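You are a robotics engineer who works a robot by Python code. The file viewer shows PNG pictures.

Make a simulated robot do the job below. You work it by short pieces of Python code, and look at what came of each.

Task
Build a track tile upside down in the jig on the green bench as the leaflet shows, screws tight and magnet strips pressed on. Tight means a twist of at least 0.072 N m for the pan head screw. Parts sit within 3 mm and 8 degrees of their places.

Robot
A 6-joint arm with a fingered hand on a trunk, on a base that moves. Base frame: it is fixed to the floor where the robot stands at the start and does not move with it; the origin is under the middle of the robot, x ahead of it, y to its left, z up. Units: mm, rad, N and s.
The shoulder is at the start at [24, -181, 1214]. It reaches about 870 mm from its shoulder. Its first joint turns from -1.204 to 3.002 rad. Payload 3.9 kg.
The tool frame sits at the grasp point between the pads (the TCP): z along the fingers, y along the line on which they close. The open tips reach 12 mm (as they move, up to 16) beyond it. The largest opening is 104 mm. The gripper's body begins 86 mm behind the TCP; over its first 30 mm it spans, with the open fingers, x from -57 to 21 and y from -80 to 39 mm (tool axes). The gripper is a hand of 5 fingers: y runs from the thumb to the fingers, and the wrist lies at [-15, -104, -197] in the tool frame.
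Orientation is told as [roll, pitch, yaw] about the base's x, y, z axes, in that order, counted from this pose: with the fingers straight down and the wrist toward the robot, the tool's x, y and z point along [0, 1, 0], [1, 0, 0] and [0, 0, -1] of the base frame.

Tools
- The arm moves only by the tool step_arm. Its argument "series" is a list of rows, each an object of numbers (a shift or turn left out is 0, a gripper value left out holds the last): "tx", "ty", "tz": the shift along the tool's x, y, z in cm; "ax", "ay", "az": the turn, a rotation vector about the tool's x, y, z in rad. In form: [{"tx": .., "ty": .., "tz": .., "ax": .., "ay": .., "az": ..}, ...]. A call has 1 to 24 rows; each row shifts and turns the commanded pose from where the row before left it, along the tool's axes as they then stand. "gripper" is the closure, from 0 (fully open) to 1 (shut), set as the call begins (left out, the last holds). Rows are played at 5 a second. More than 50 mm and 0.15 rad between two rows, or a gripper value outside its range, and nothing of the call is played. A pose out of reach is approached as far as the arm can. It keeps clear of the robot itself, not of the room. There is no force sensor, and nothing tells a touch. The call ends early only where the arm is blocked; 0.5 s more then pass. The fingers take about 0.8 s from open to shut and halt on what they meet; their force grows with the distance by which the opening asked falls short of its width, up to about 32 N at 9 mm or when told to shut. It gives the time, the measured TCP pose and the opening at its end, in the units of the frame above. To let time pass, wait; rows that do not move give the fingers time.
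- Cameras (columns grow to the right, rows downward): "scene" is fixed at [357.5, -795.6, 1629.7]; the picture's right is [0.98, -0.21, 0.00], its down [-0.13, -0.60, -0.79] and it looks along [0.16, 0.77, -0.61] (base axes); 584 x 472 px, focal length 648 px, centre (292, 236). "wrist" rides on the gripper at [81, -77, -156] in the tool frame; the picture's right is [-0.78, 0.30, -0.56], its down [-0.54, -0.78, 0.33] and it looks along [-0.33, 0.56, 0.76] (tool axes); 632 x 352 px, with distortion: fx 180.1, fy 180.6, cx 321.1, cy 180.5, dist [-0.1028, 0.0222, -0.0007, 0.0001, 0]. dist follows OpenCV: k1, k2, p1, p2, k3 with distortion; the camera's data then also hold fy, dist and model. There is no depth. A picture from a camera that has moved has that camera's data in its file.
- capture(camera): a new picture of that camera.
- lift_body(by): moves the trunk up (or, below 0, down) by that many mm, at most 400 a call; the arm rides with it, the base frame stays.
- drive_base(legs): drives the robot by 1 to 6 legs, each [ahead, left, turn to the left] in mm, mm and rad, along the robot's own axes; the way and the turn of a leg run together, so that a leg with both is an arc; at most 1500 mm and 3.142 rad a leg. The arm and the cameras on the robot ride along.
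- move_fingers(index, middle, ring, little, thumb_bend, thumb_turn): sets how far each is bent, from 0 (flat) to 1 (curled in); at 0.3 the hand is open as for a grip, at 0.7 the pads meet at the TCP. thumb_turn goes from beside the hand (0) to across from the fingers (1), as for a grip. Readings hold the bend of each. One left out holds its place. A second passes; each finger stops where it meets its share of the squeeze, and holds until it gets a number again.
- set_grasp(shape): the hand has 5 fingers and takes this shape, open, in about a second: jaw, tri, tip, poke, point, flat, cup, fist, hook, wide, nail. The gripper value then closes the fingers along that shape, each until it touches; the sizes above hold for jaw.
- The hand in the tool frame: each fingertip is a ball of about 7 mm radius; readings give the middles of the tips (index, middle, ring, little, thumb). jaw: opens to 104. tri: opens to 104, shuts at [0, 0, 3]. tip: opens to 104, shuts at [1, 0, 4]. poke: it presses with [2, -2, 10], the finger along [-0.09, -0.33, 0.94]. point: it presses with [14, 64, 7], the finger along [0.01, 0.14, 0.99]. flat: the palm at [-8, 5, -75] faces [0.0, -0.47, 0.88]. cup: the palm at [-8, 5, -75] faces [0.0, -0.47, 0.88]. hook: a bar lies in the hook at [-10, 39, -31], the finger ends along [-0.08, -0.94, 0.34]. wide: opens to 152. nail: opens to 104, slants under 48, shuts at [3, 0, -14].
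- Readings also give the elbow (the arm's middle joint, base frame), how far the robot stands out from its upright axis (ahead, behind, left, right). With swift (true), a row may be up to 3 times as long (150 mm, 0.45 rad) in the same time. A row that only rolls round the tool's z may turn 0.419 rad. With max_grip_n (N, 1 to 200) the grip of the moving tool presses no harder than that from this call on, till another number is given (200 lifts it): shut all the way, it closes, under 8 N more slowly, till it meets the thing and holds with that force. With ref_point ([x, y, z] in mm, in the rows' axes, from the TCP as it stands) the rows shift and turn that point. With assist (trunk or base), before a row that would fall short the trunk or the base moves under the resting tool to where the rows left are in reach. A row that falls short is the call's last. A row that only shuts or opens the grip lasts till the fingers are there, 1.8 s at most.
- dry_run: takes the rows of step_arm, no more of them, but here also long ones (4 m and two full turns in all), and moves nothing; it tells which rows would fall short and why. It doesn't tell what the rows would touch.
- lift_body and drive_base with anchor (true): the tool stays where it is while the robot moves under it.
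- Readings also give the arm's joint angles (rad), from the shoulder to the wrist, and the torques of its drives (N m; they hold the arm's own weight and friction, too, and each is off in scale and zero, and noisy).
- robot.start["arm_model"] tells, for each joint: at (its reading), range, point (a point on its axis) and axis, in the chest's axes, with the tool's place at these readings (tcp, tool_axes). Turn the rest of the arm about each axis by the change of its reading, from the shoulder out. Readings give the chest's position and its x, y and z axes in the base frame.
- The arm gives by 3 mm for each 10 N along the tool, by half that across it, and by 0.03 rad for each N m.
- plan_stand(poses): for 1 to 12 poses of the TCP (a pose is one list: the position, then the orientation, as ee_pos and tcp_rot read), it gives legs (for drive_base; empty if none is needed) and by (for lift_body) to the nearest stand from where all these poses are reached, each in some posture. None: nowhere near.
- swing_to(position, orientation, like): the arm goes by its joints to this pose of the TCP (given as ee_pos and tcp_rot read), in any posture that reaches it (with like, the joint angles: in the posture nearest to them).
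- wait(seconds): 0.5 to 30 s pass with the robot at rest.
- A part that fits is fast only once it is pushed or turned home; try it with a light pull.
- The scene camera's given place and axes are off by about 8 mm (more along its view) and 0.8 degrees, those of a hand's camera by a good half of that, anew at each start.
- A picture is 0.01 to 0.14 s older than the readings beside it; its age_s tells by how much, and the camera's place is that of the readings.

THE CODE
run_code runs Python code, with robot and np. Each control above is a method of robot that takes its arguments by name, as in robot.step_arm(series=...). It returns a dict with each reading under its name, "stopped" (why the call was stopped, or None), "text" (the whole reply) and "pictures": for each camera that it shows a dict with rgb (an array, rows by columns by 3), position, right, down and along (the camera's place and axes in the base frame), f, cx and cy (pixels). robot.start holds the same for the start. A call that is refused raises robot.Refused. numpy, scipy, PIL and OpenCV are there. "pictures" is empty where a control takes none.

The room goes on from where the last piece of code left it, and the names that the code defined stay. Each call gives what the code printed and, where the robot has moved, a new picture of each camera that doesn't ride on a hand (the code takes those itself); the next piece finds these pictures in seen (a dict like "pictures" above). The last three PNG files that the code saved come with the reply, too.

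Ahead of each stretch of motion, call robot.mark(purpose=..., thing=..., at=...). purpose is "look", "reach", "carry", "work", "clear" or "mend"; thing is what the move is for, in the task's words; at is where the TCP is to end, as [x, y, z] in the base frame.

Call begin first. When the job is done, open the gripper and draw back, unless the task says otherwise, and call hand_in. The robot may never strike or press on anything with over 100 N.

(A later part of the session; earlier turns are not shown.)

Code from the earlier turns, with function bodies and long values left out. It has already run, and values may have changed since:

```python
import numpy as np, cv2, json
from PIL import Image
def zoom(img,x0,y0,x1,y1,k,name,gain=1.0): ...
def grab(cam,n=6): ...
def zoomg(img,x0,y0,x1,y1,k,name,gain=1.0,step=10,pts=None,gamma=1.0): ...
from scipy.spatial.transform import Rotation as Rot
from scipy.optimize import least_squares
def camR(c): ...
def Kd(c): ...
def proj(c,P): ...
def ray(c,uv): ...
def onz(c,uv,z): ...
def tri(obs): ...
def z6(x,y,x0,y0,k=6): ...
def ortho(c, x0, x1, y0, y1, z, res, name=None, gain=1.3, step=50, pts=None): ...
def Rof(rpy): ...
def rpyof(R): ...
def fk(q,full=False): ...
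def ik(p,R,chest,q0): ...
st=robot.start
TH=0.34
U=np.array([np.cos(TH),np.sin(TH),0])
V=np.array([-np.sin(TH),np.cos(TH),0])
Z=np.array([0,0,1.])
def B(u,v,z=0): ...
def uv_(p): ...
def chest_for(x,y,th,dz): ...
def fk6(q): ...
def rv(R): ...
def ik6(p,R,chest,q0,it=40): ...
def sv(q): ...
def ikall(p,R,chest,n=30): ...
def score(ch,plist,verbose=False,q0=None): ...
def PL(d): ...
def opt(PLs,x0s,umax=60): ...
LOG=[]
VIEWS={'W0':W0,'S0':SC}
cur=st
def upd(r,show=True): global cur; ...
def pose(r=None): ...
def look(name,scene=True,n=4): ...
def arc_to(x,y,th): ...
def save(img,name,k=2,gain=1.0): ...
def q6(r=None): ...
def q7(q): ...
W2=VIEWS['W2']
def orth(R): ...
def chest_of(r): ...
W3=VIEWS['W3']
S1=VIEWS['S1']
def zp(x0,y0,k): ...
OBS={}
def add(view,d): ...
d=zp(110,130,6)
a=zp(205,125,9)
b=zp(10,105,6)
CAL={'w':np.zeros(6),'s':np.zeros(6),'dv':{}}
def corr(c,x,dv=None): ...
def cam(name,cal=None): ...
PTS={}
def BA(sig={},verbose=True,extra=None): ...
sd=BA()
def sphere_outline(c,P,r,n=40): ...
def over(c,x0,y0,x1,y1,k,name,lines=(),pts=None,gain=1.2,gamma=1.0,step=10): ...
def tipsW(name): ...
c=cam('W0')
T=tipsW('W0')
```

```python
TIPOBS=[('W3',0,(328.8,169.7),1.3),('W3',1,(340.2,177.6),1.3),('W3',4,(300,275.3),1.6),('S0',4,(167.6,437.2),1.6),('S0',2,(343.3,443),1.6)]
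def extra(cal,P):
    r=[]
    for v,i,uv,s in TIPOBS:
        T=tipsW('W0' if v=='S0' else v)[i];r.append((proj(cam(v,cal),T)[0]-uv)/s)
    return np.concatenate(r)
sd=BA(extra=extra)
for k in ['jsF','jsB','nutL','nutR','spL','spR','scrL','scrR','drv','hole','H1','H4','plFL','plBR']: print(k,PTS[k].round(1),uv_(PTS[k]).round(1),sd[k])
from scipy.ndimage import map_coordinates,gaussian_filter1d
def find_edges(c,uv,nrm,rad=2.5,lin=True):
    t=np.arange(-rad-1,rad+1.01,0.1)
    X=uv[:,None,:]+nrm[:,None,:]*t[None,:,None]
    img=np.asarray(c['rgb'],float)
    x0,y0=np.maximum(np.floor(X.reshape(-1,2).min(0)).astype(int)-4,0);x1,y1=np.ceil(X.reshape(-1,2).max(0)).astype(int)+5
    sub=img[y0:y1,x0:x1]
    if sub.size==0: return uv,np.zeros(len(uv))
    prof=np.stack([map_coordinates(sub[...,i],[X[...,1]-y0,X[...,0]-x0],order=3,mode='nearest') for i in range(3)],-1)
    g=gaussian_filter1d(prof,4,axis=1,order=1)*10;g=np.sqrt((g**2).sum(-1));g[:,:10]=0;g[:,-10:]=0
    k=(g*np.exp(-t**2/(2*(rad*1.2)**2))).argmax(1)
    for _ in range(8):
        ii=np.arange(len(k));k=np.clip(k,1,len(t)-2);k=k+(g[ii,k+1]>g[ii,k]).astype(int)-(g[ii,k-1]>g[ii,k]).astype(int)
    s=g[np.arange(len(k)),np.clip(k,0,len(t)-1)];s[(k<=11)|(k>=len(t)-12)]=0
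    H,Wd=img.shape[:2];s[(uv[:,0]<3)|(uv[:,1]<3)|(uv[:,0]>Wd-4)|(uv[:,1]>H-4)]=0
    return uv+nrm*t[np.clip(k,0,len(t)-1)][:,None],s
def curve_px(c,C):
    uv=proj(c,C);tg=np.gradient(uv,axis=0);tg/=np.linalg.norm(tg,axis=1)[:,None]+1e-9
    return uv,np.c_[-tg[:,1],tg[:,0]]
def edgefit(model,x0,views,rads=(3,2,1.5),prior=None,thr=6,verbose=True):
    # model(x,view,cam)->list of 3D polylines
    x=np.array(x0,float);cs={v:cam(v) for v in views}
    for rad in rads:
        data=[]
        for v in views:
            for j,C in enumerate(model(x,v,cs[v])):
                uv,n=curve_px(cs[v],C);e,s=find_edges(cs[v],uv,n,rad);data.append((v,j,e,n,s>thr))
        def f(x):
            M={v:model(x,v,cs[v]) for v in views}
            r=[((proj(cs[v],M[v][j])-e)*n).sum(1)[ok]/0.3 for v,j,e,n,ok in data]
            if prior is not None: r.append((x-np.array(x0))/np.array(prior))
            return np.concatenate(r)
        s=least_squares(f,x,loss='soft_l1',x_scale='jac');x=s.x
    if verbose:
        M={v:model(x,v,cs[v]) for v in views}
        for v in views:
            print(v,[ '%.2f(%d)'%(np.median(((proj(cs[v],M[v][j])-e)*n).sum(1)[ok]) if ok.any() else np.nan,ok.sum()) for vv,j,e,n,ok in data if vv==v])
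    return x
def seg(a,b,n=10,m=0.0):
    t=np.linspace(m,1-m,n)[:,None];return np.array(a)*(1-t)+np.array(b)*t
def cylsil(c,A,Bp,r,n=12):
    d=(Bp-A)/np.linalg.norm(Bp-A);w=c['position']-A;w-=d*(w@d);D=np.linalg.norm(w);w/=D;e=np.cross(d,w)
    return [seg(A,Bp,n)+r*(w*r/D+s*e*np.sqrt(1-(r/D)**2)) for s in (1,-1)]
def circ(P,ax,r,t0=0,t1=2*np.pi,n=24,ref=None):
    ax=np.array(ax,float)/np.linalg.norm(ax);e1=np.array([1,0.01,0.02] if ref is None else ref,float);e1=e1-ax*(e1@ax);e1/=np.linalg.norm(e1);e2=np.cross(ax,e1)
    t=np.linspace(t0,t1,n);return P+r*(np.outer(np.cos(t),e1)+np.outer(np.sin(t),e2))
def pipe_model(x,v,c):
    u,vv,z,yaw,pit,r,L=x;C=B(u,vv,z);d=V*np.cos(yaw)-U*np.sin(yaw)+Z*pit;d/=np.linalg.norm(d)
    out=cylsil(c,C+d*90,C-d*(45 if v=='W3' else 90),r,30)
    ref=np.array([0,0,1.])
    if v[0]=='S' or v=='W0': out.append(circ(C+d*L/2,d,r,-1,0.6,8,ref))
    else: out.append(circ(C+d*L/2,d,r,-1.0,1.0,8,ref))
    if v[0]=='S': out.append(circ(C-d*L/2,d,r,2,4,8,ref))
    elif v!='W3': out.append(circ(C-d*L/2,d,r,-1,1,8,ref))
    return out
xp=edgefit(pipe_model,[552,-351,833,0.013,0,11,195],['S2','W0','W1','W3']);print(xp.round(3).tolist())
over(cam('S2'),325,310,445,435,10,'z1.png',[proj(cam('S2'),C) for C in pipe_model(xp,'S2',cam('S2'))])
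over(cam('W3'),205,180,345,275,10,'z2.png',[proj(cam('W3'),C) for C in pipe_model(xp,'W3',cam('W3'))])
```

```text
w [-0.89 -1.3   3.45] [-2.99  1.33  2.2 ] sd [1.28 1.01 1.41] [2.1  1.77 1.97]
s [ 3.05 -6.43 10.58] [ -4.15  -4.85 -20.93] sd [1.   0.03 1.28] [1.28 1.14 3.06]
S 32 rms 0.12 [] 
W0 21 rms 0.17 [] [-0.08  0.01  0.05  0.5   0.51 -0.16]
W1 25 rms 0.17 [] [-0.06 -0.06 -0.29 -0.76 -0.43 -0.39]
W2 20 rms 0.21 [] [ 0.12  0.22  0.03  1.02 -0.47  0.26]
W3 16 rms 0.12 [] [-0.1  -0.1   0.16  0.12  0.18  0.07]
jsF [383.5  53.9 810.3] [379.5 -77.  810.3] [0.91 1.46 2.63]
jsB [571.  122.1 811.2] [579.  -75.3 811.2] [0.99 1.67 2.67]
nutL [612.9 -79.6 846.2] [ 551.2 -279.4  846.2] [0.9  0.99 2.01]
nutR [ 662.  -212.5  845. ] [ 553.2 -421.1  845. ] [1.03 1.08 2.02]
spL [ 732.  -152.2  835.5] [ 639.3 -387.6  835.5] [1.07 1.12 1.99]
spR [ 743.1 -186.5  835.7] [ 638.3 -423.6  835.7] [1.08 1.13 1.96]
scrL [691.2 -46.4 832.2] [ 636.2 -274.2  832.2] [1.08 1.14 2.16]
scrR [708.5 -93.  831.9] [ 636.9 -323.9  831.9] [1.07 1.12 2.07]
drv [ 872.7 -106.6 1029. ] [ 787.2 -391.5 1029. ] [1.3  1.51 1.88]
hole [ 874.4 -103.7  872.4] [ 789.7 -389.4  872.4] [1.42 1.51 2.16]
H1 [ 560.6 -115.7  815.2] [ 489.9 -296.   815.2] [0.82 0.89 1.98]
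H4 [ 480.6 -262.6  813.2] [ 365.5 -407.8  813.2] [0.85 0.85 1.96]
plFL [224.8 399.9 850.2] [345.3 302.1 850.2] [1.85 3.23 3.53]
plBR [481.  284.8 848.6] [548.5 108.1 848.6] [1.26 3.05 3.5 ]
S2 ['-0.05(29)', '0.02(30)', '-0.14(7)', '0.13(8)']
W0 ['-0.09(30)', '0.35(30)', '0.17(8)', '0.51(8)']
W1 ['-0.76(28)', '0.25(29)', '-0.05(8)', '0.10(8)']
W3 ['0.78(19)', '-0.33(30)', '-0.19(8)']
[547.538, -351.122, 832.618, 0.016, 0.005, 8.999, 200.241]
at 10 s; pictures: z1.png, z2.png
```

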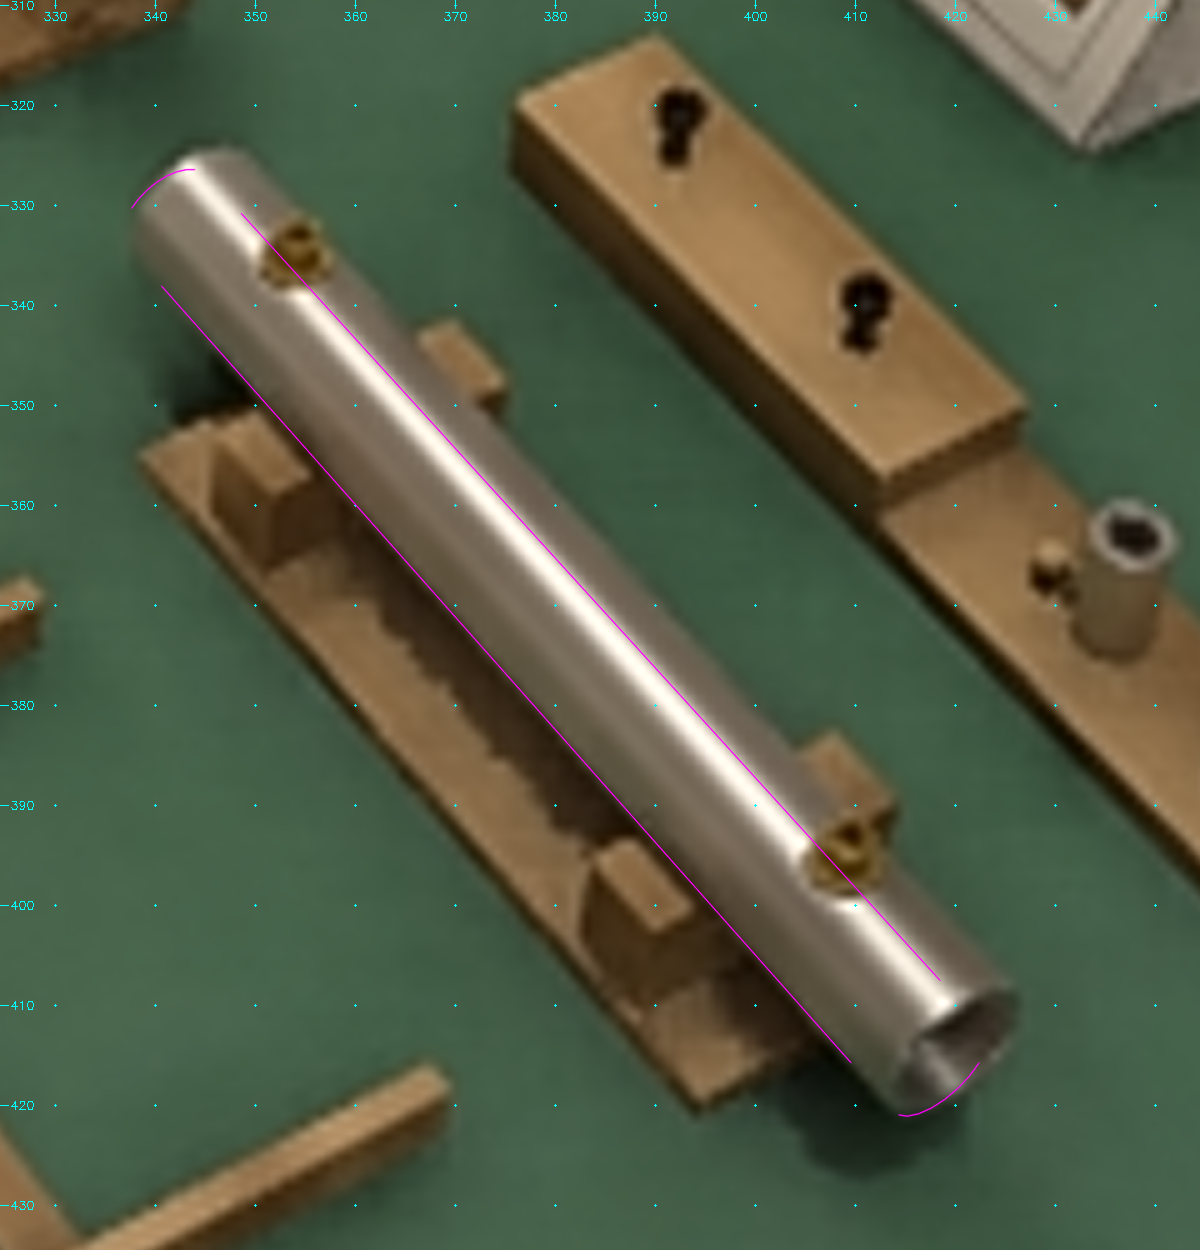

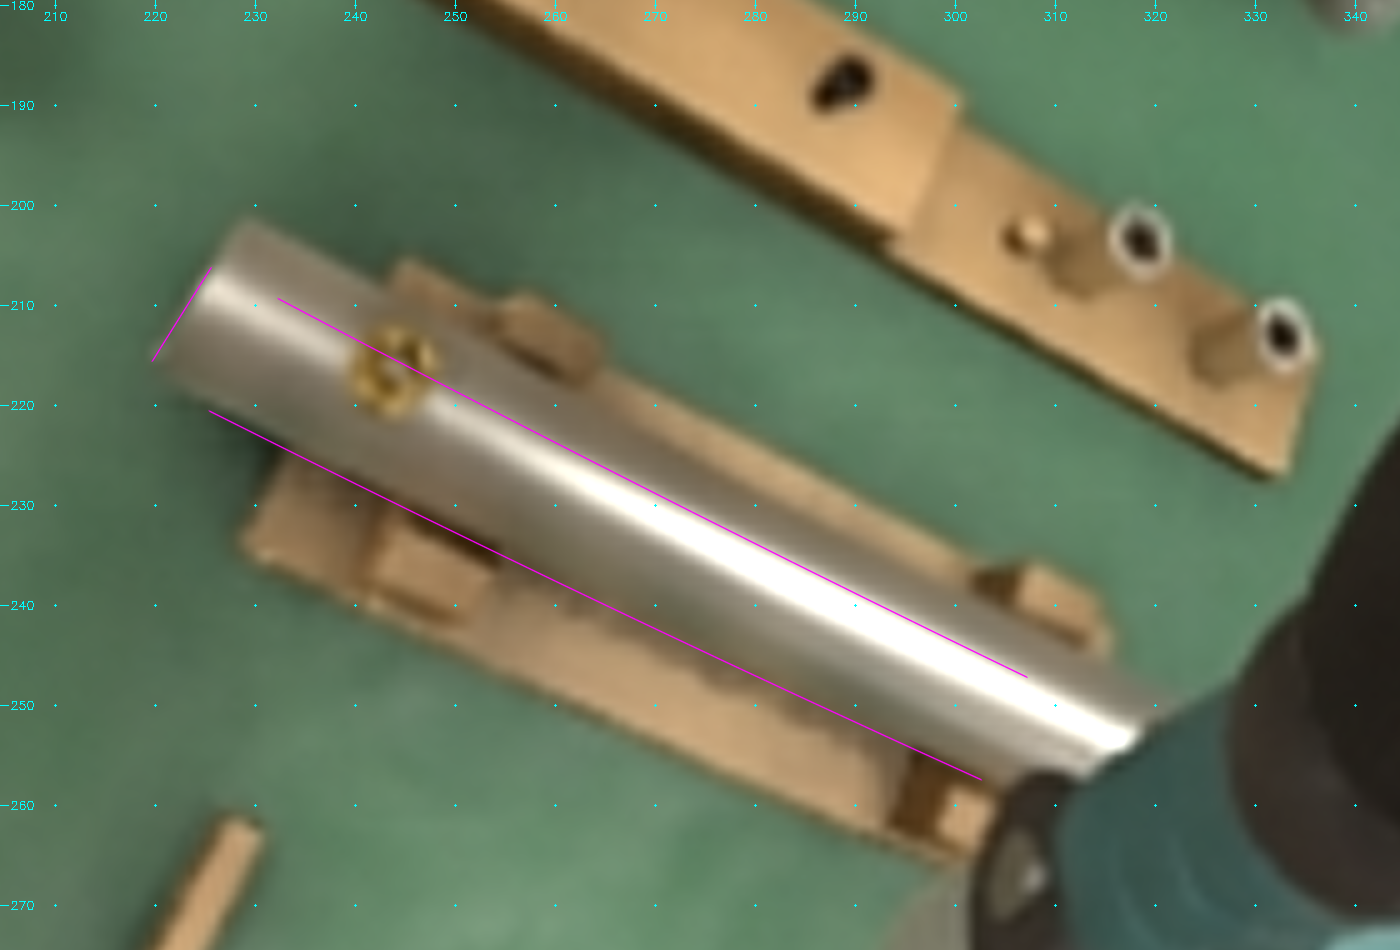

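```python
import inspect
def BA(sig={},verbose=True,extra=None):
    names=[k for k in OBS if len(OBS[k])>=2]
    vs=sorted({v for k in names for v in OBS[k]});wv=[v for v in vs if v[0]=='W']
    P0=np.array([PTS[k] if k in PTS else tri([(cam(v),uv) for v,uv in OBS[k].items()])[0] for k in names])
    x=np.r_[CAL['w'],CAL['s'],np.concatenate([CAL['dv'].get(v,np.zeros(6)) for v in wv]),P0.ravel()]
    n0=12+6*len(wv);N=len(names)
    idx={v:[i for i,k in enumerate(names) if v in OBS[k]] for v in vs}
    uvs={v:np.array([OBS[names[i]][v] for i in idx[v]]) for v in vs}
    sg={v:np.array([sig.get(names[i],0.15 if names[i][0]=='#' else 0.25) for i in idx[v]])[:,None] for v in vs}
    def unp(x): return {'w':x[:6],'s':x[6:12],'dv':{v:x[12+6*i:18+6*i] for i,v in enumerate(wv)}},x[n0:].reshape(-1,3)
    def f(x):
        cal,P=unp(x);r=[]
        for v in vs: r.append(((proj(cam(v,cal),P[idx[v]])-uvs[v])/sg[v]).ravel())
        r.append(cal['w']/np.r_[[3]*3,[0.006]*3]);r.append(cal['s']/np.r_[6,6,10,[0.012]*3])
        for v in wv: r.append(cal['dv'][v]/np.r_[[0.4]*3,[0.0012]*3])
        if extra: r.append(extra(cal,dict(zip(names,P))))
        return np.concatenate(r)
    rowpt=np.concatenate([np.repeat(idx[v],2) for v in vs]);o=len(rowpt)
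    lev=[i for i,k in enumerate(names) if any(k in g for g in LEVEL)]
    for it in range(7):
        r=f(x);m=len(r);Jm=np.zeros((m,len(x)))
        for j in range(n0):
            d=np.zeros(len(x));d[j]=1e-6;Jm[:,j]=(f(x+d)-r)/1e-6
        for a in range(3):
            d=np.zeros(len(x));d[n0+a::3]=1e-4;Jm[np.arange(o),n0+3*rowpt+a]=((f(x+d)-r)/1e-4)[:o]
        rows=[];rr=[]
        for g in LEVEL:
            ii=[n0+3*names.index(k)+2 for k in g if k in names]
            for i in ii:
                row=np.zeros(len(x));row[ii]=-1/len(ii);row[i]+=1;rows.append(row/0.15);rr.append(row@x/0.15)
        if rows: Jm=np.r_[Jm,rows];r=np.r_[r,rr]
        w=np.ones(len(r));w[:o]=1/np.sqrt(1+(r[:o]/2)**2) if it>1 else 1
        Hh=(Jm*w[:,None]**2).T@Jm;x=x+np.linalg.solve(Hh+1e-9*np.eye(len(x)),-(Jm*w[:,None]**2).T@r)
    cal,P=unp(x);CAL['w']=cal['w'];CAL['s']=cal['s'];CAL['dv'].update(cal['dv']);PTS.update(dict(zip(names,P)))
    sd=np.sqrt(np.diag(np.linalg.inv(Hh)))
    if verbose:
        print('w',CAL['w'][:3],CAL['w'][3:]*1000,'sd',sd[:3],sd[3:6]*1000);print('s',CAL['s'][:3],CAL['s'][3:]*1000,'sd',sd[6:9],sd[9:12]*1000)
        for v in vs:
            e=proj(cam(v),P[idx[v]])-uvs[v];print(v,len(e),'rms',round(np.sqrt((e**2).mean()),2),[(names[i],ee.round(1)) for i,ee in zip(idx[v],e) if np.abs(ee).max()>0.8],(CAL['dv'][v]*[1,1,1,1e3,1e3,1e3]) if v[0]=='W' else '')
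    return {k:sd[n0+3*i:n0+3*i+3] for i,k in enumerate(names)}
LEVEL=[['jsF','jsB'],['plFL','plBL','plBR','plFR'],['phL','phR'],['rkFL','rkBL','rkBR','rkFR'],['blkBL','blkFL','blkFR'],['H1','H2','H3','H4'],['spL','spR'],['scrL','scrR'],['nutL','nutR'],['bsL','bsR']]
sd=BA(extra=extra)
def show(ks):
    for k in ks: print(k,PTS[k].round(1),uv_(PTS[k]).round(1),sd[k] if k in sd else '')
show(['jsF','jsB','nutL','nutR','spL','spR','scrL','scrR','drv','hole','H1','H4','plFL','plBR','phL','phR'])
xp=edgefit(pipe_model,[552,-351,832,0.013,0,12.5,200],['S2','W0','W1','W3'],rads=(1.2,1.0,1.0),thr=4);print(xp.round(3).tolist())
def vblock(x,s):
    u,v,z,yaw,dv,th,w,h,hv,wt=x;Uu=U*np.cos(yaw)+V*np.sin(yaw);Vv=np.cross(Z,Uu)
    def Pp(a,b,c): return B(u,v,z)+a*Uu+(s*dv+b)*Vv+c*Z
    return Pp
def jig_model(x,v,c):
    u,vv,z,yaw,dv,th,w,h,hv,wt=x;out=[]
    for s in (1,-1):
        if s==1 and v in('W0','W3'): continue
        Pp=vblock(x,s)
        if v[0]=='S':
            out+=[seg(Pp(-w,-th,0),Pp(w,-th,0),12,.1),seg(Pp(w,-th,0),Pp(w,-th,h),6,.2),seg(Pp(-w,th,0),Pp(-w,th,h),6,.2),seg(Pp(0,th,hv),Pp(wt,th,h),6,.2),seg(Pp(0,th,hv),Pp(-wt,th,h),6,.25),seg(Pp(w,th,h),Pp(w,-th,h),4,.25),seg(Pp(-w,th,0),Pp(-w,-th,0),4,.25),seg(Pp(-w,th,h),Pp(-wt,th,h),3,.3)]
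        elif v in('W0','W3'):
            out+=[seg(Pp(-w,-th,0),Pp(w,-th,0),12,.1),seg(Pp(w,-th,0),Pp(w,-th,h),6,.2),seg(Pp(0,th,hv),Pp(wt,th,h),6,.2),seg(Pp(w,th,h),Pp(w,-th,h),6,.2),seg(Pp(wt,th,h),Pp(w,th,h),4,.25),seg(Pp(-w,th,0),Pp(-w,th,h),6,.2)]
            if v=='W3': out+=[seg(Pp(0,th,hv),Pp(-wt,th,h),8,.2),seg(Pp(-w,th,h),Pp(-wt,th,h),5,.2),seg(Pp(-w,th,h),Pp(-w,-th,h),5,.2),seg(Pp(-w,-th,h),Pp(-w,-th,0),5,.2)][:2]
        else:
            out+=[seg(Pp(-w,-th,0),Pp(w,-th,0),10,.1),seg(Pp(0,th,hv),Pp(wt,th,h),4,.2),seg(Pp(0,th,hv),Pp(-wt,th,h),4,.2)]
    return out
xj0=[479.3,-76,809,-0.008,38,6,24,28,10,17]
over(cam('S2'),220,250,300,325,12,'z1.png',[proj(cam('S2'),C) for C in jig_model(xj0,'S2',0)])
over(cam('W3'),15,170,130,245,10,'z2.png',[proj(cam('W3'),C) for C in jig_model(xj0,'W3',0)])
over(cam('W3'),205,180,345,275,10,'z3.png',[proj(cam('W3'),C) for C in pipe_model(xp,'W3',cam('W3'))])
```

```text
w [-0.6  -1.42  3.61] [-3.97  1.57  2.66] sd [0.93 0.76 1.21] [1.89 1.43 1.66]
s [ 2.34 -6.84  9.71] [ -4.84  -3.81 -20.79] sd [1.17 1.36 1.5 ] [1.64 1.42 2.18]
S 32 rms 0.17 [] 
W0 21 rms 0.17 [] [-0.14 -0.03  0.14  0.69  0.5  -0.02]
W1 25 rms 0.16 [] [-0.12 -0.06 -0.33 -0.97 -0.51 -0.55]
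W2 20 rms 0.23 [] [ 0.15  0.26  0.02  1.13 -0.54  0.37]
W3 16 rms 0.12 [] [ 0.01 -0.01  0.12  0.11  0.18 -0.03]
jsF [383.9  53.9 809.9] [379.8 -77.2 809.9] [0.83 0.96 1.81]
jsB [571.7 122.7 809.9] [579.9 -75.  809.9] [0.91 1.07 1.81]
nutL [613.5 -79.7 845.1] [ 551.8 -279.7  845.1] [0.76 0.72 1.47]
nutR [ 662.3 -213.1  845.1] [ 553.3 -421.8  845.1] [0.79 0.81 1.47]
spL [ 732.5 -152.7  835.1] [ 639.7 -388.2  835.1] [0.84 0.87 1.48]
spR [ 743.7 -187.   835.1] [ 638.7 -424.3  835.1] [0.85 0.89 1.48]
scrL [691.9 -46.5 831.4] [ 636.8 -274.6  831.4] [0.88 0.81 1.56]
scrR [709.  -93.3 831.4] [ 637.3 -324.4  831.4] [0.87 0.83 1.56]
drv [ 873.4 -107.  1028.8] [ 787.7 -392.2 1028.8] [1.1  1.11 1.46]
hole [ 875.1 -104.2  872. ] [ 790.3 -390.1  872. ] [1.17 1.14 1.69]
H1 [ 560.9 -116.   814.8] [ 490.1 -296.4  814.8] [0.69 0.69 1.4 ]
H4 [ 480.7 -263.2  814.7] [ 365.4 -408.4  814.7] [0.66 0.69 1.4 ]
plFL [225.3 400.8 849. ] [346.1 302.7 849. ] [1.49 1.89 2.2 ]
plBR [481.6 283.8 849. ] [548.7 107.  849. ] [1.18 1.72 2.19]
phL [328.2 410.6 848.6] [446.4 277.6 848.6] [1.44 2.19 2.38]
phR [377.4 275.5 848.6] [447.7 133.9 848.6] [1.18 1.82 2.37]
S2 ['-0.09(24)', '-0.01(30)', '0.01(8)', '-0.03(8)']
W0 ['0.00(28)', '0.30(1)', '0.16(6)', '-0.07(6)']
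W1 ['0.01(15)', '0.30(20)', '-0.09(8)', '-0.22(7)']
W3 ['0.01(23)', '-0.10(27)', '-0.07(8)']
[552.649, -350.776, 831.202, 0.009, -0.007, 12.699, 198.691]
at 10 s; pictures: z1.png, z2.png, z3.png
```

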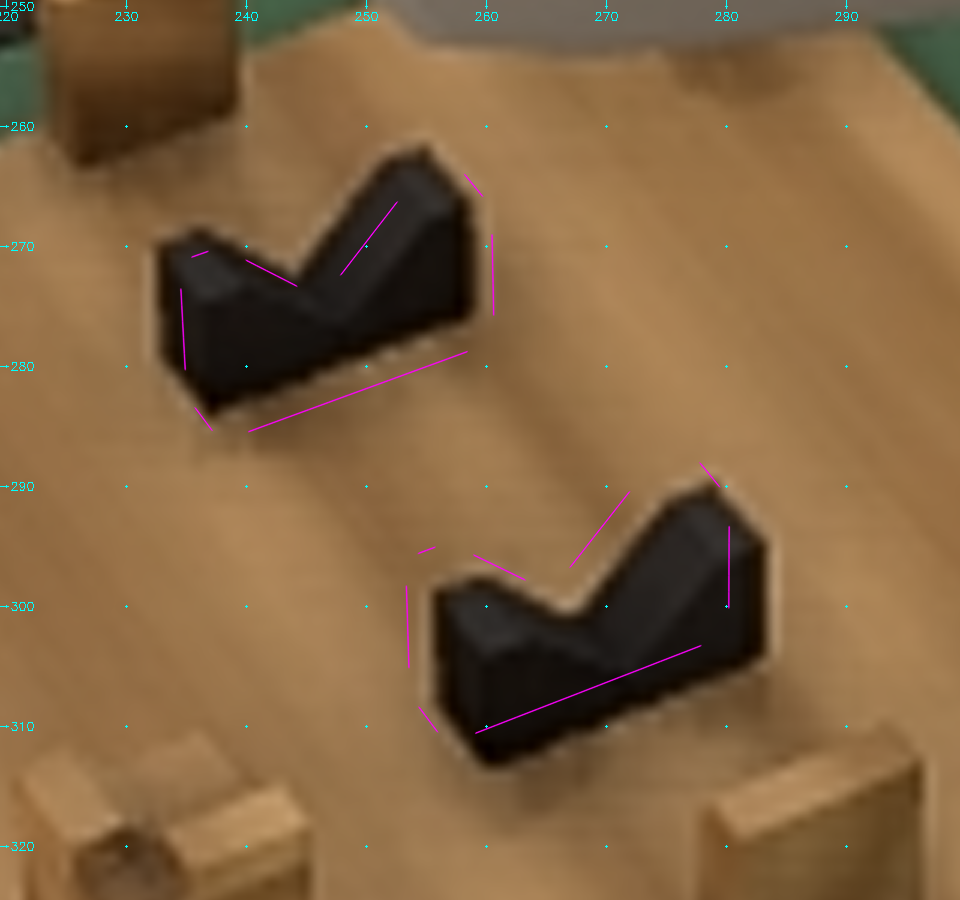

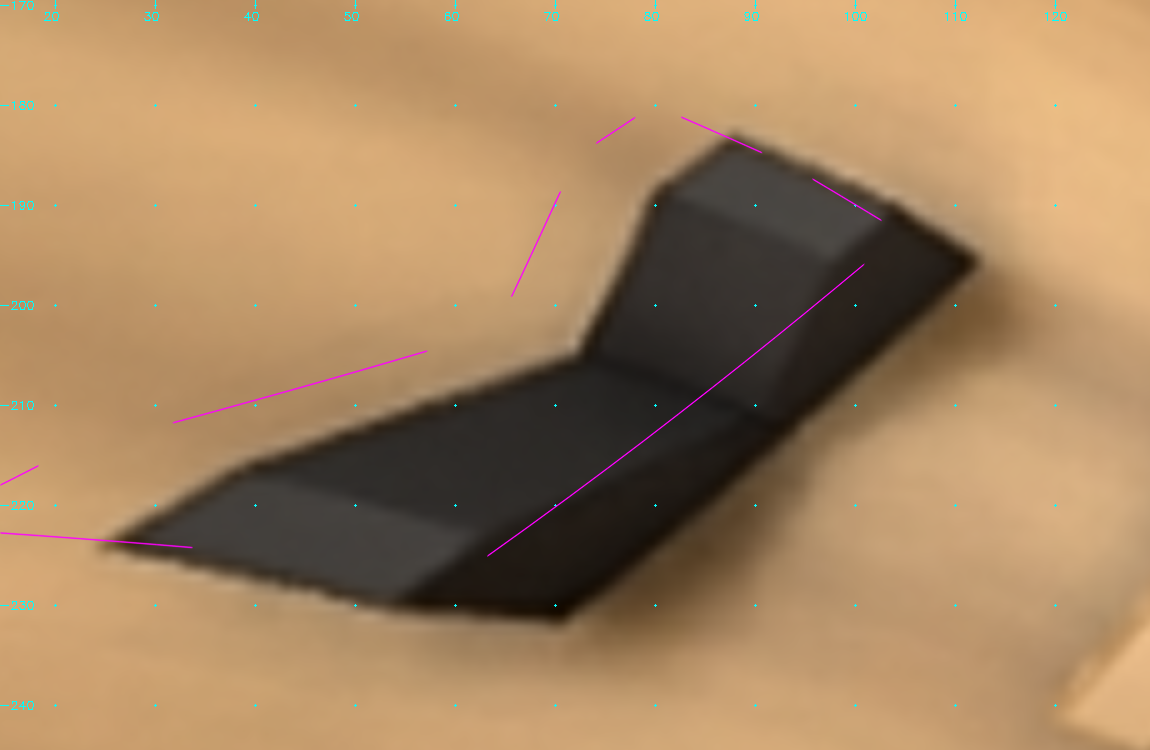

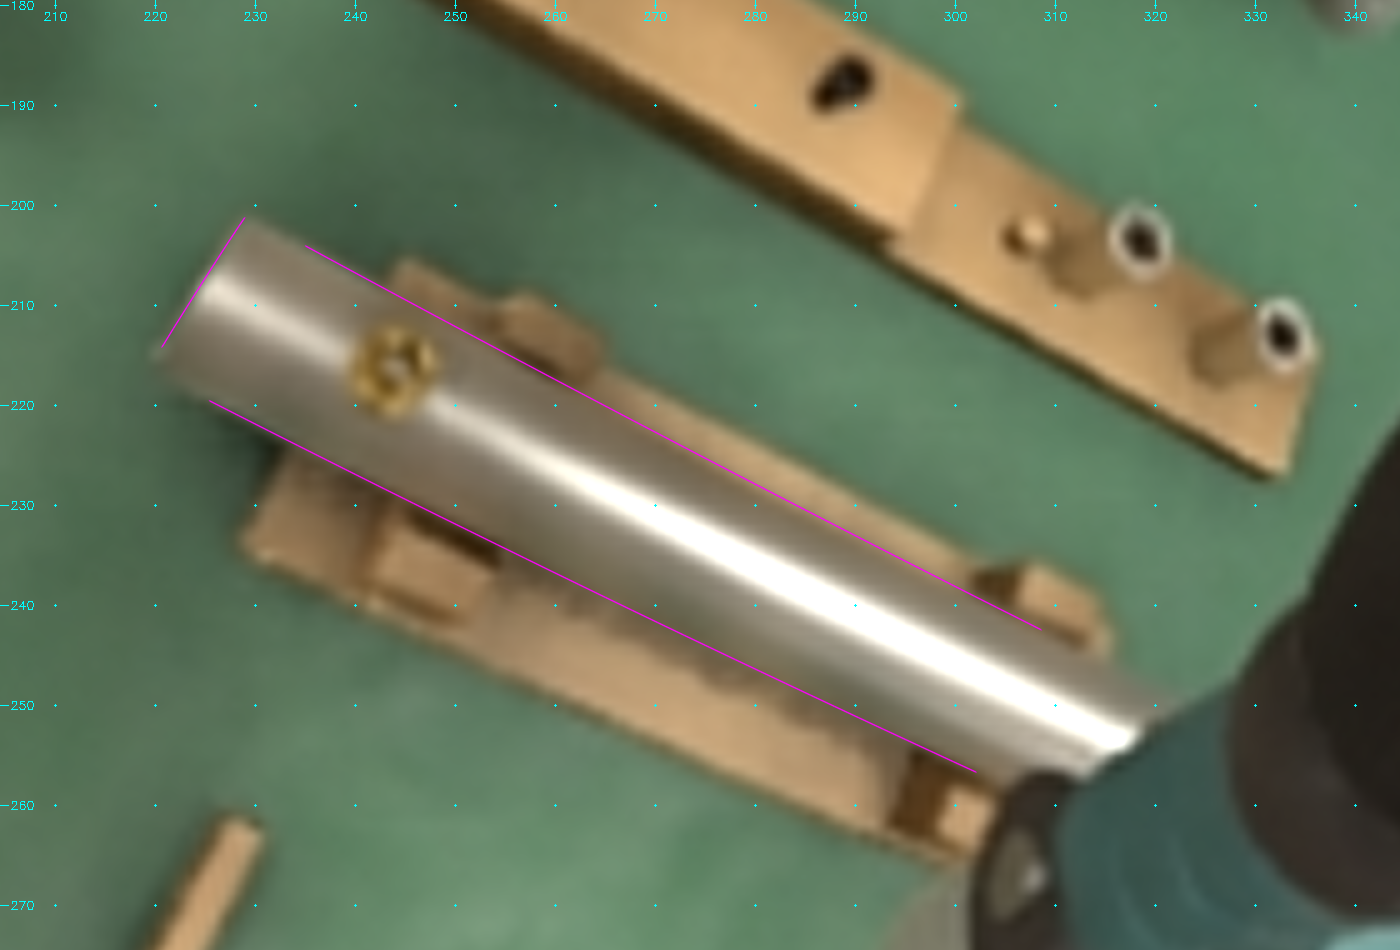

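```python
xj=edgefit(jig_model,[479.5,-76.5,809,0.01,44,7,24,28,10,17],['S2','W0','W1','W3'],rads=(3,2,1.2,1.2),thr=10);print(xj.round(3).tolist())
over(cam('S2'),220,250,300,325,12,'z1.png',[proj(cam('S2'),C) for C in jig_model(xj,'S2',0)])
a=zp(165,205,8);b=zp(10,105,6);c=zp(0,20,7);d=zp(130,110,7)
for nm,o in {'stopR_fr':[('S',a(927,918)),('W3',b(724,842)),('W0',c(638,640))],'stopR_br':[('S',a(1057,868)),('W3',b(840,692)),('W0',c(690,562))],
 'stopR_fl':[('S',a(905,895)),('W3',b(664,824)),('W0',c(596,612))],'stopR_bl':[('S',a(1034,846)),('W3',b(793,675)),('W0',c(652,548))],
 'postBR_in':[('S',a(1249,581)),('W3',b(918,291)),('W0',c(622,316))],'postBR_out':[('S',a(1435,603)),('W3',b(1150,266)),('W0',c(796,318))],
 'postBR_fr':[('S',a(1325,655)),('W3',b(1057,354))],'lipB_top':[('S',a(1362,504)),('W3',b(1018,165))],'lipB_top2':[('S',a(1408,550)),('W3',b(1100,214))],
 'stopL_fr':[('S',a(480,361)),('W1',d(441,171))],'stopL_br':[('S',a(592,322)),('W1',d(518,170))],'postFL_in':[('S',a(247,398)),('W1',d(243,169))]}.items():
    P,r=tri([(cam(v),uv) for v,uv in o]);print(nm,uv_(P).round(1),np.array(r).round(1).tolist())
```

```text
S2 ['0.00(12)', '-0.10(6)', '0.02(6)', '-0.09(6)', '-0.01(6)', '-0.08(4)', '0.08(4)', '-0.09(3)', '0.00(12)', '-0.10(6)', '-0.03(6)', '-0.09(6)', '-0.01(6)', '0.12(4)', '0.07(4)', '-0.09(3)']
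W0 ['-0.00(12)', '0.10(6)', '-0.21(6)', '-0.03(6)', '-0.01(4)', '-0.09(6)']
W1 ['0.15(10)', '-0.10(4)', '-0.09(4)', '0.20(10)', '-0.11(4)', '-0.14(4)']
W3 ['-0.01(12)', '0.06(6)', '0.20(6)', '0.14(6)', '0.07(4)', '0.89(1)', '0.09(8)', '-0.03(5)']
[479.581, -76.781, 811.194, 0.01, 44.995, 7.998, 23.821, 23.341, 6.945, 15.848]
stopR_fr [ 464.7 -187.   839.7] [[-0.3, 1.7], [-2.2, 0.5], [0.1, -1.3]]
stopR_br [ 496.2 -187.7  843.3] [[-0.3, 0.2], [0.1, -0.1], [0.1, -0.2]]
stopR_fl [ 464.8 -179.3  843.6] [[0.3, 0.1], [-1.0, 0.2], [0.2, 0.1]]
stopR_bl [ 495.4 -179.8  844.3] [[-0.2, -0.2], [0.3, -0.1], [0.2, 0.2]]
postBR_in [ 562.4 -158.5  874.2] [[0.0, -0.2], [-0.2, -0.0], [0.2, 0.2]]
postBR_out [ 591.9 -187.   875.4] [[-0.1, 0.5], [-0.4, 0.1], [-0.1, -0.5]]
postBR_fr [ 566.7 -183.8  870.3] [[0.4, -0.1], [-0.5, 0.2]]
lipB_top [ 592.1 -157.7  882.9] [[0.1, -0.0], [-0.1, 0.1]]
lipB_top2 [ 592.7 -175.2  882.6] [[0.1, -0.0], [-0.2, 0.1]]
stopL_fr [463.9  25.1 844.6] [[0.3, 0.1], [-0.2, -0.2]]
stopL_br [493.7  26.2 844.1] [[0.1, 0.0], [-0.0, -0.0]]
postFL_in [397.3   5.7 874.4] [[0.1, 0.1], [-0.1, -0.1]]
at 10 s; pictures: z1.png
```

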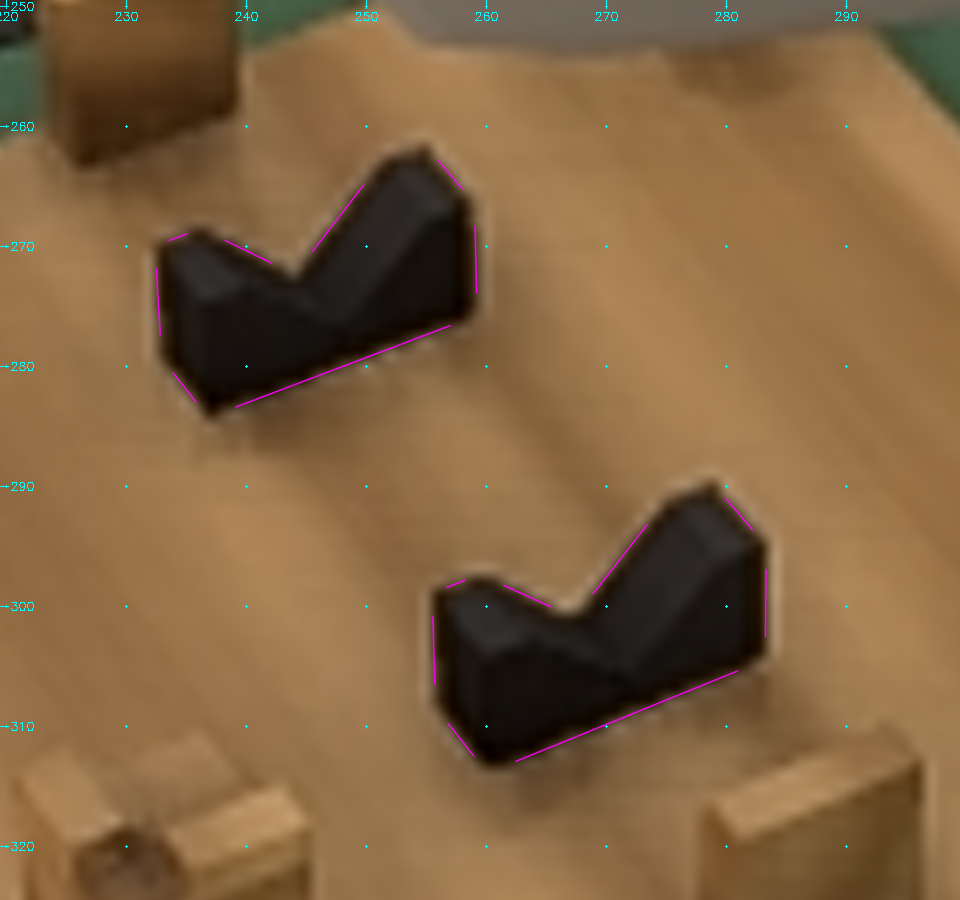

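```python
from scipy.spatial.transform import Slerp
YB=0.35
CMD=None
def rows_from(P,Rs,p0,Rr0):
    rows=[];p,R=p0,Rr0
    for a,b in zip(P,Rs):
        d=R.T@(a-p)/10;w=Rot.from_matrix(R.T@b).as_rotvec()
        rows.append(dict(tx=float(d[0]),ty=float(d[1]),tz=float(d[2]),ax=float(w[0]),ay=float(w[1]),az=float(w[2])));p,R=a,b
    return rows
def plan(way,p0,Rr0,v=35,w=0.12,blend=25,n=None,ease=True):
    # way: list of (p,R); rounded corners, eased speed
    Pw=np.array([p0]+[np.array(a,float) for a,_ in way]);Rw=[Rr0]+[b for _,b in way]
    Ls=[max(np.linalg.norm(Pw[i+1]-Pw[i]),np.linalg.norm(rv(Rw[i].T@Rw[i+1]))*v/w,1e-3) for i in range(len(way))]
    S=np.r_[0,np.cumsum(Ls)];sl=Slerp(S,Rot.from_matrix(Rw))
    def at(s):
        p=np.array([np.interp(s,S,Pw[:,k]) for k in range(3)])
        for i in range(1,len(S)-1):
            bl=min(blend,Ls[i-1]/2,Ls[i]/2)
            if abs(s-S[i])<bl:
                t=(s-S[i]+bl)/(2*bl);A=Pw[i]+(Pw[i-1]-Pw[i])*bl/Ls[i-1];C=Pw[i]+(Pw[i+1]-Pw[i])*bl/Ls[i]
                p=(1-t)**2*A+2*t*(1-t)*Pw[i]+t*t*C
        return p,sl(np.clip(s,0,S[-1])).as_matrix()
    if n is None: n=int(np.ceil(S[-1]/v))+(2 if ease and S[-1]>v*0.8 else 0)
    sp=np.ones(n)
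    if ease and n>=3:
        sp[0]=0.5;sp[-1]=0.3
        if n>=5: sp[-2]=0.7
    ss=np.cumsum(sp)/sp.sum()*S[-1]
    out=[at(s) for s in ss];return [o[0] for o in out],[o[1] for o in out]
def go(way,v=35,w=0.12,blend=25,n=None,ease=True,hold=0,dry=False,fromcmd=False,show=True,**kw):
    global CMD
    p0,Rr0=CMD if (fromcmd and CMD is not None) else pose()
    P,Rs=plan(way,p0,Rr0,v,w,blend,n,ease);rows=rows_from(P,Rs,p0,Rr0)+[dict(tx=0.)]*hold
    if dry:
        q=q6();ch=chest_of(cur)
        for a,b in zip(P,Rs):
            q,e=ik6(a,b,ch,q);print(uv_(a).round(),q,'e%.1f sv%d'%(e,sv(q)),'elbow',uv_(ch[0]+ch[1]@fk6(q)[2][2]).round())
        print(len(rows),robot.dry_run(series=rows[:24])['text']);return
    for i in range(0,len(rows),24):
        r=robot.step_arm(series=rows[i:i+24],**kw);upd(r,show)
        if r['stopped']: print(r['text']);break
    CMD=(P[-1],Rs[-1])
    p,R=pose()
    if show: print('   err uvz',uv_(p-P[-1]).round(1),'rot mrad',(uv_(rv(R@Rs[-1].T))*1000).round(1))
    return r
def Rd(yaw): return Rof([0,0,yaw])
pipeC=B(552.6,-350.8,831.2)
r=go([(pipeC+Z*38,Rd(YB))],gripper=0.45)
print(r['fingertips'],r['bend']);print(r['text'])
w=look('4');c=cam('W4')
over(c,150,100,450,330,5,'z1.png',[proj(c,C) for C in pipe_model(xp,'W4',c)]+[sphere_outline(c,t,7) for t in tipsW('W4')])
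c=cam('S4');over(c,300,270,480,450,7,'z2.png',[sphere_outline(c,t,7) for t in tipsW('W4')],gain=1.5)
```

```text
t 11.3 stop None pos [638.7, -145.5, 866.8] uv [ 553.6 -350.2  866.8] rpy [-0.003, 0.0, 0.346] open 55.9
   q [-0.262, 0.782, 0.0, 1.71, 0.164, -1.082, 1.152] tq [5.46, 16.89, 0.94, 3.98, -1.8, 0.23, 0.18] elbow uv [ 216. -569. 1098.]
   err uvz [ 1.   0.6 -2.4] rot mrad [-3. -0. -4.]
[[9.4, 35.4, 4.1], [-9.3, 36.5, 4.5], [-25.1, -7.1, -55.1], [-36.3, -8.4, -62.3], [0.3, -34.4, 2.5]] [0.48, 0.48, 0.95, 0.96, 0.49, 1.0]
time: 11.3
ee_pos: [638.7, -145.5, 866.8]
tcp_rot: [-0.003, 0.0, 0.346]
opening: 55.9
shape: tri
bend: [0.48, 0.48, 0.95, 0.96, 0.49, 1.0]
fingertips: [[9.4, 35.4, 4.1], [-9.3, 36.5, 4.5], [-25.1, -7.1, -55.1], [-36.3, -8.4, -62.3], [0.3, -34.4, 2.5]]
joint angles: [-0.262, 0.782, 0.0, 1.71, 0.164, -1.082, 1.152]
joint torques: [5.46, 16.89, 0.94, 3.98, -1.8, 0.23, 0.18]
elbow: [393.6, -464.2, 1098.4]
joints allow a turn about the tool's z of: [2.443, -2.443]
trunk travel left (down, up): [-439.0, 18.0]
robot x, y, heading: [12.9, -295.9, 1.201]
stands out: [415.0, 321.0, 284.0, 592.0]
chest position: [7.7, -322.7, 1338.4]
chest axes: [[0.3624, 0.932, -0.0009], [-0.932, 0.3624, 0.0037], [0.0038, -0.0005, 1.0]]
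at 11 s; pictures: scene, z1.png, z2.png
```

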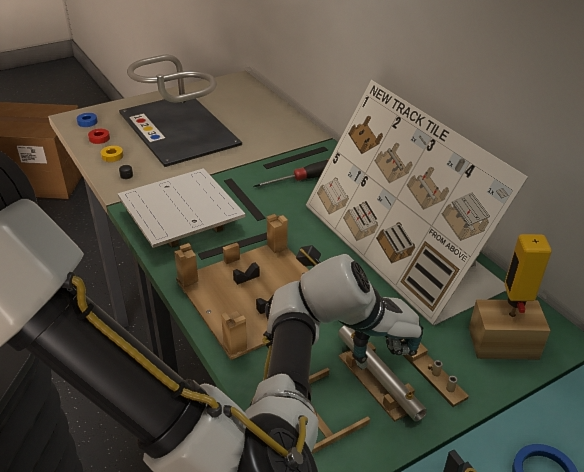

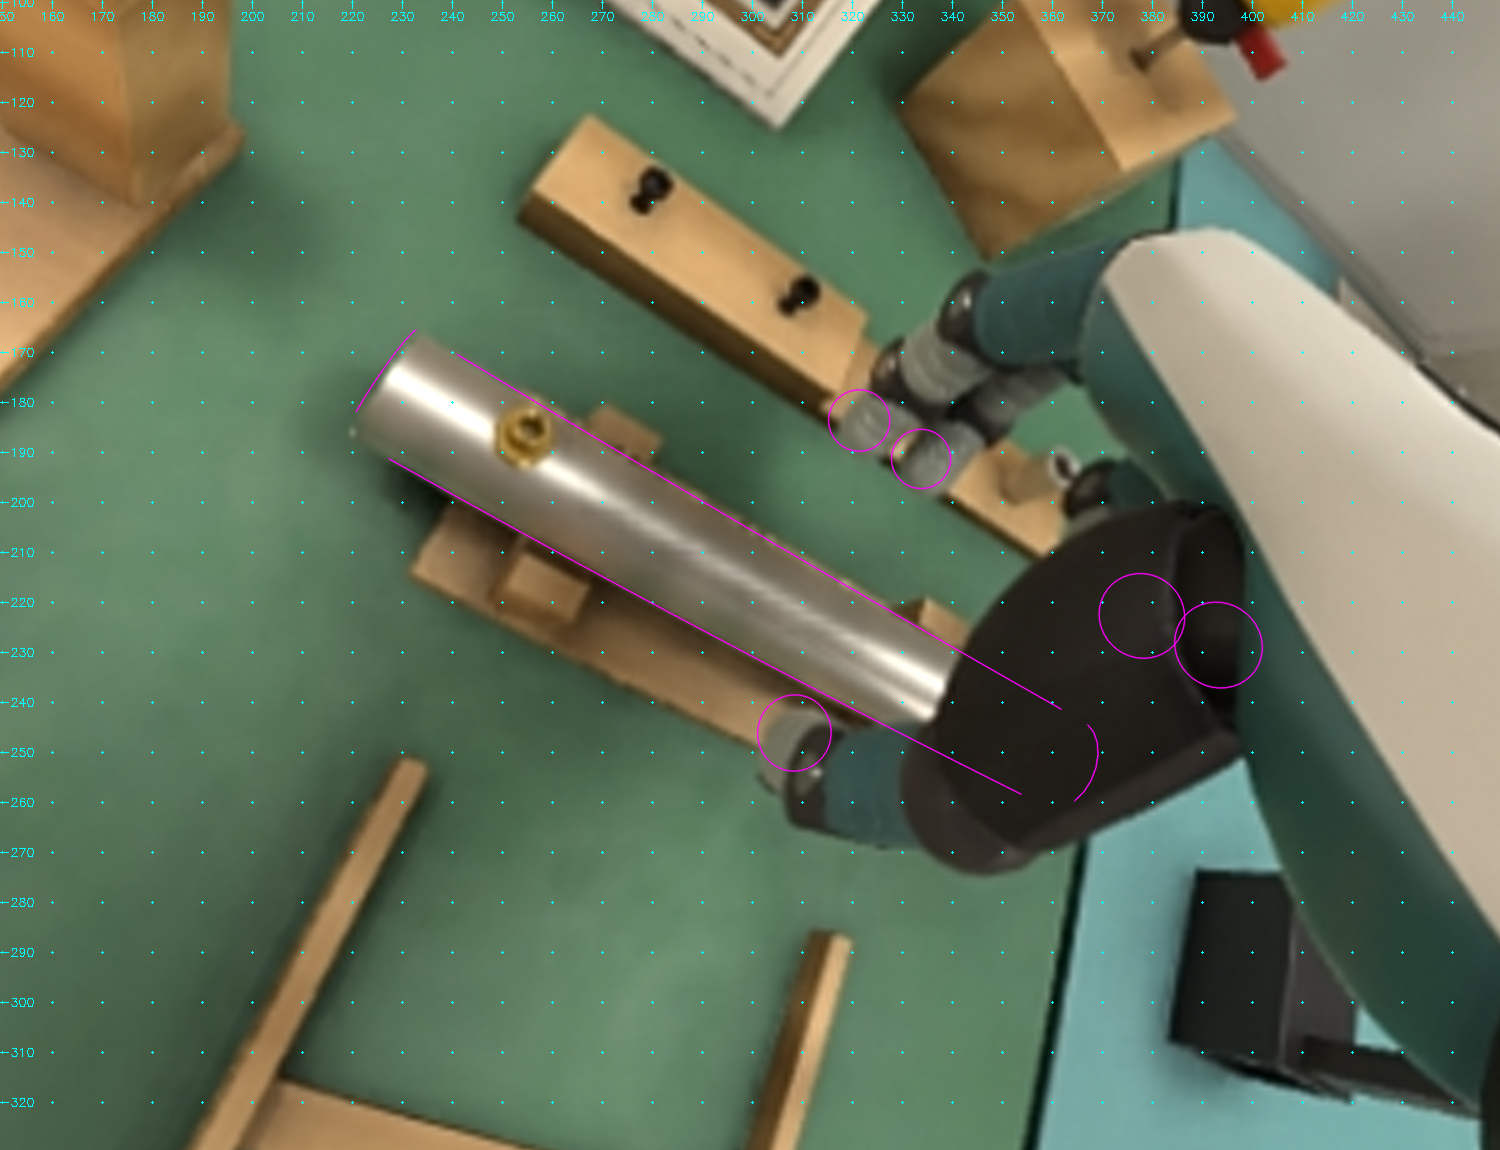

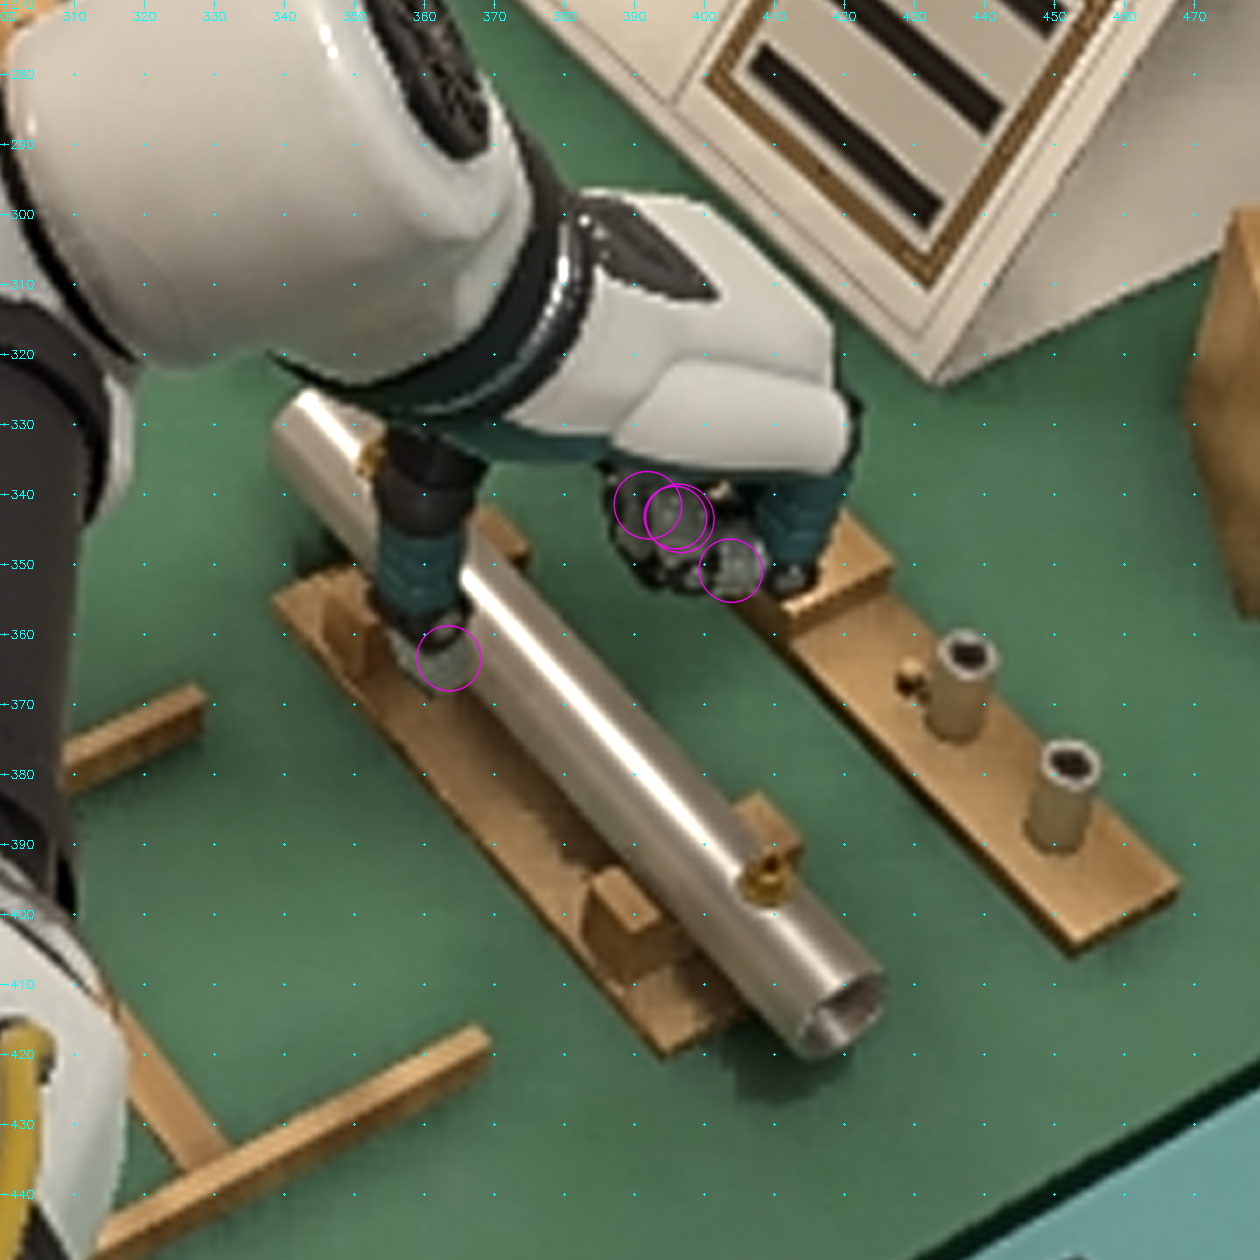

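```python
pm,Rm=pose(LOG[-2]);pc,Rc=B(562,-335,960),Rd(TH)
CMD=(pc+Rc@Rm.T@(CMD[0]-pm),Rc@Rm.T@CMD[1]);print(uv_(CMD[0]),rpyof(CMD[1])*1000)
_go=go
def go(way,**kw):
    kw.setdefault('fromcmd',True);return _go(way,**kw)
def grip(g,**kw):
    r=upd(robot.step_arm(series=[dict(tx=0.)]*kw.pop('n',1),gripper=g,**kw));print('   tips',r['fingertips'],r['bend']);return r
r=go([(B(552.3,-350.8,834.8),Rd(YB))],v=20)
r=grip(1.0,max_grip_n=20)
w=look('5');c=cam('W5')
over(c,190,100,420,300,6,'z1.png',[proj(c,C) for C in pipe_model(xp,'W5',c)]+[sphere_outline(c,t,7) for t in tipsW('W5')])
c=cam('S5');over(c,300,270,480,450,7,'z2.png',[proj(c,C) for C in pipe_model(xp,'S5',c)],gain=1.5)
```

```text
[ 553.89 -350.54  867.87] [ -1.03  -4.99 345.01]
t 12.5 stop None pos [635.7, -146.7, 835.1] uv [ 550.4 -350.3  835.1] rpy [0.0, 0.006, 0.351] open 56.4
   q [-0.227, 0.696, 0.0, 1.614, 0.112, -1.012, 1.098] tq [4.99, 16.94, 0.89, 4.16, -1.57, 0.36, 0.14] elbow uv [ 202. -553. 1084.]
   err uvz [-1.9  0.5  0.3] rot mrad [-0.1  6.   1. ]
t 14.9 stop None pos [635.7, -146.4, 835.6] uv [ 550.5 -350.   835.6] rpy [0.0, 0.004, 0.351] open 20.7
   q [-0.229, 0.696, 0.0, 1.616, 0.112, -1.012, 1.1] tq [4.57, 16.17, 0.75, 4.03, -1.63, 0.19, 0.17] elbow uv [ 202. -553. 1084.]
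   tips [[9.0, 19.5, 3.8], [-8.7, 20.1, 4.6], [-24.6, -7.5, -57.7], [-35.7, -7.6, -65.0], [-0.4, -12.9, 3.5]] [0.6, 0.6, 0.97, 0.98, 0.65, 1.0]
at 15 s; pictures: scene, z1.png, z2.png
```

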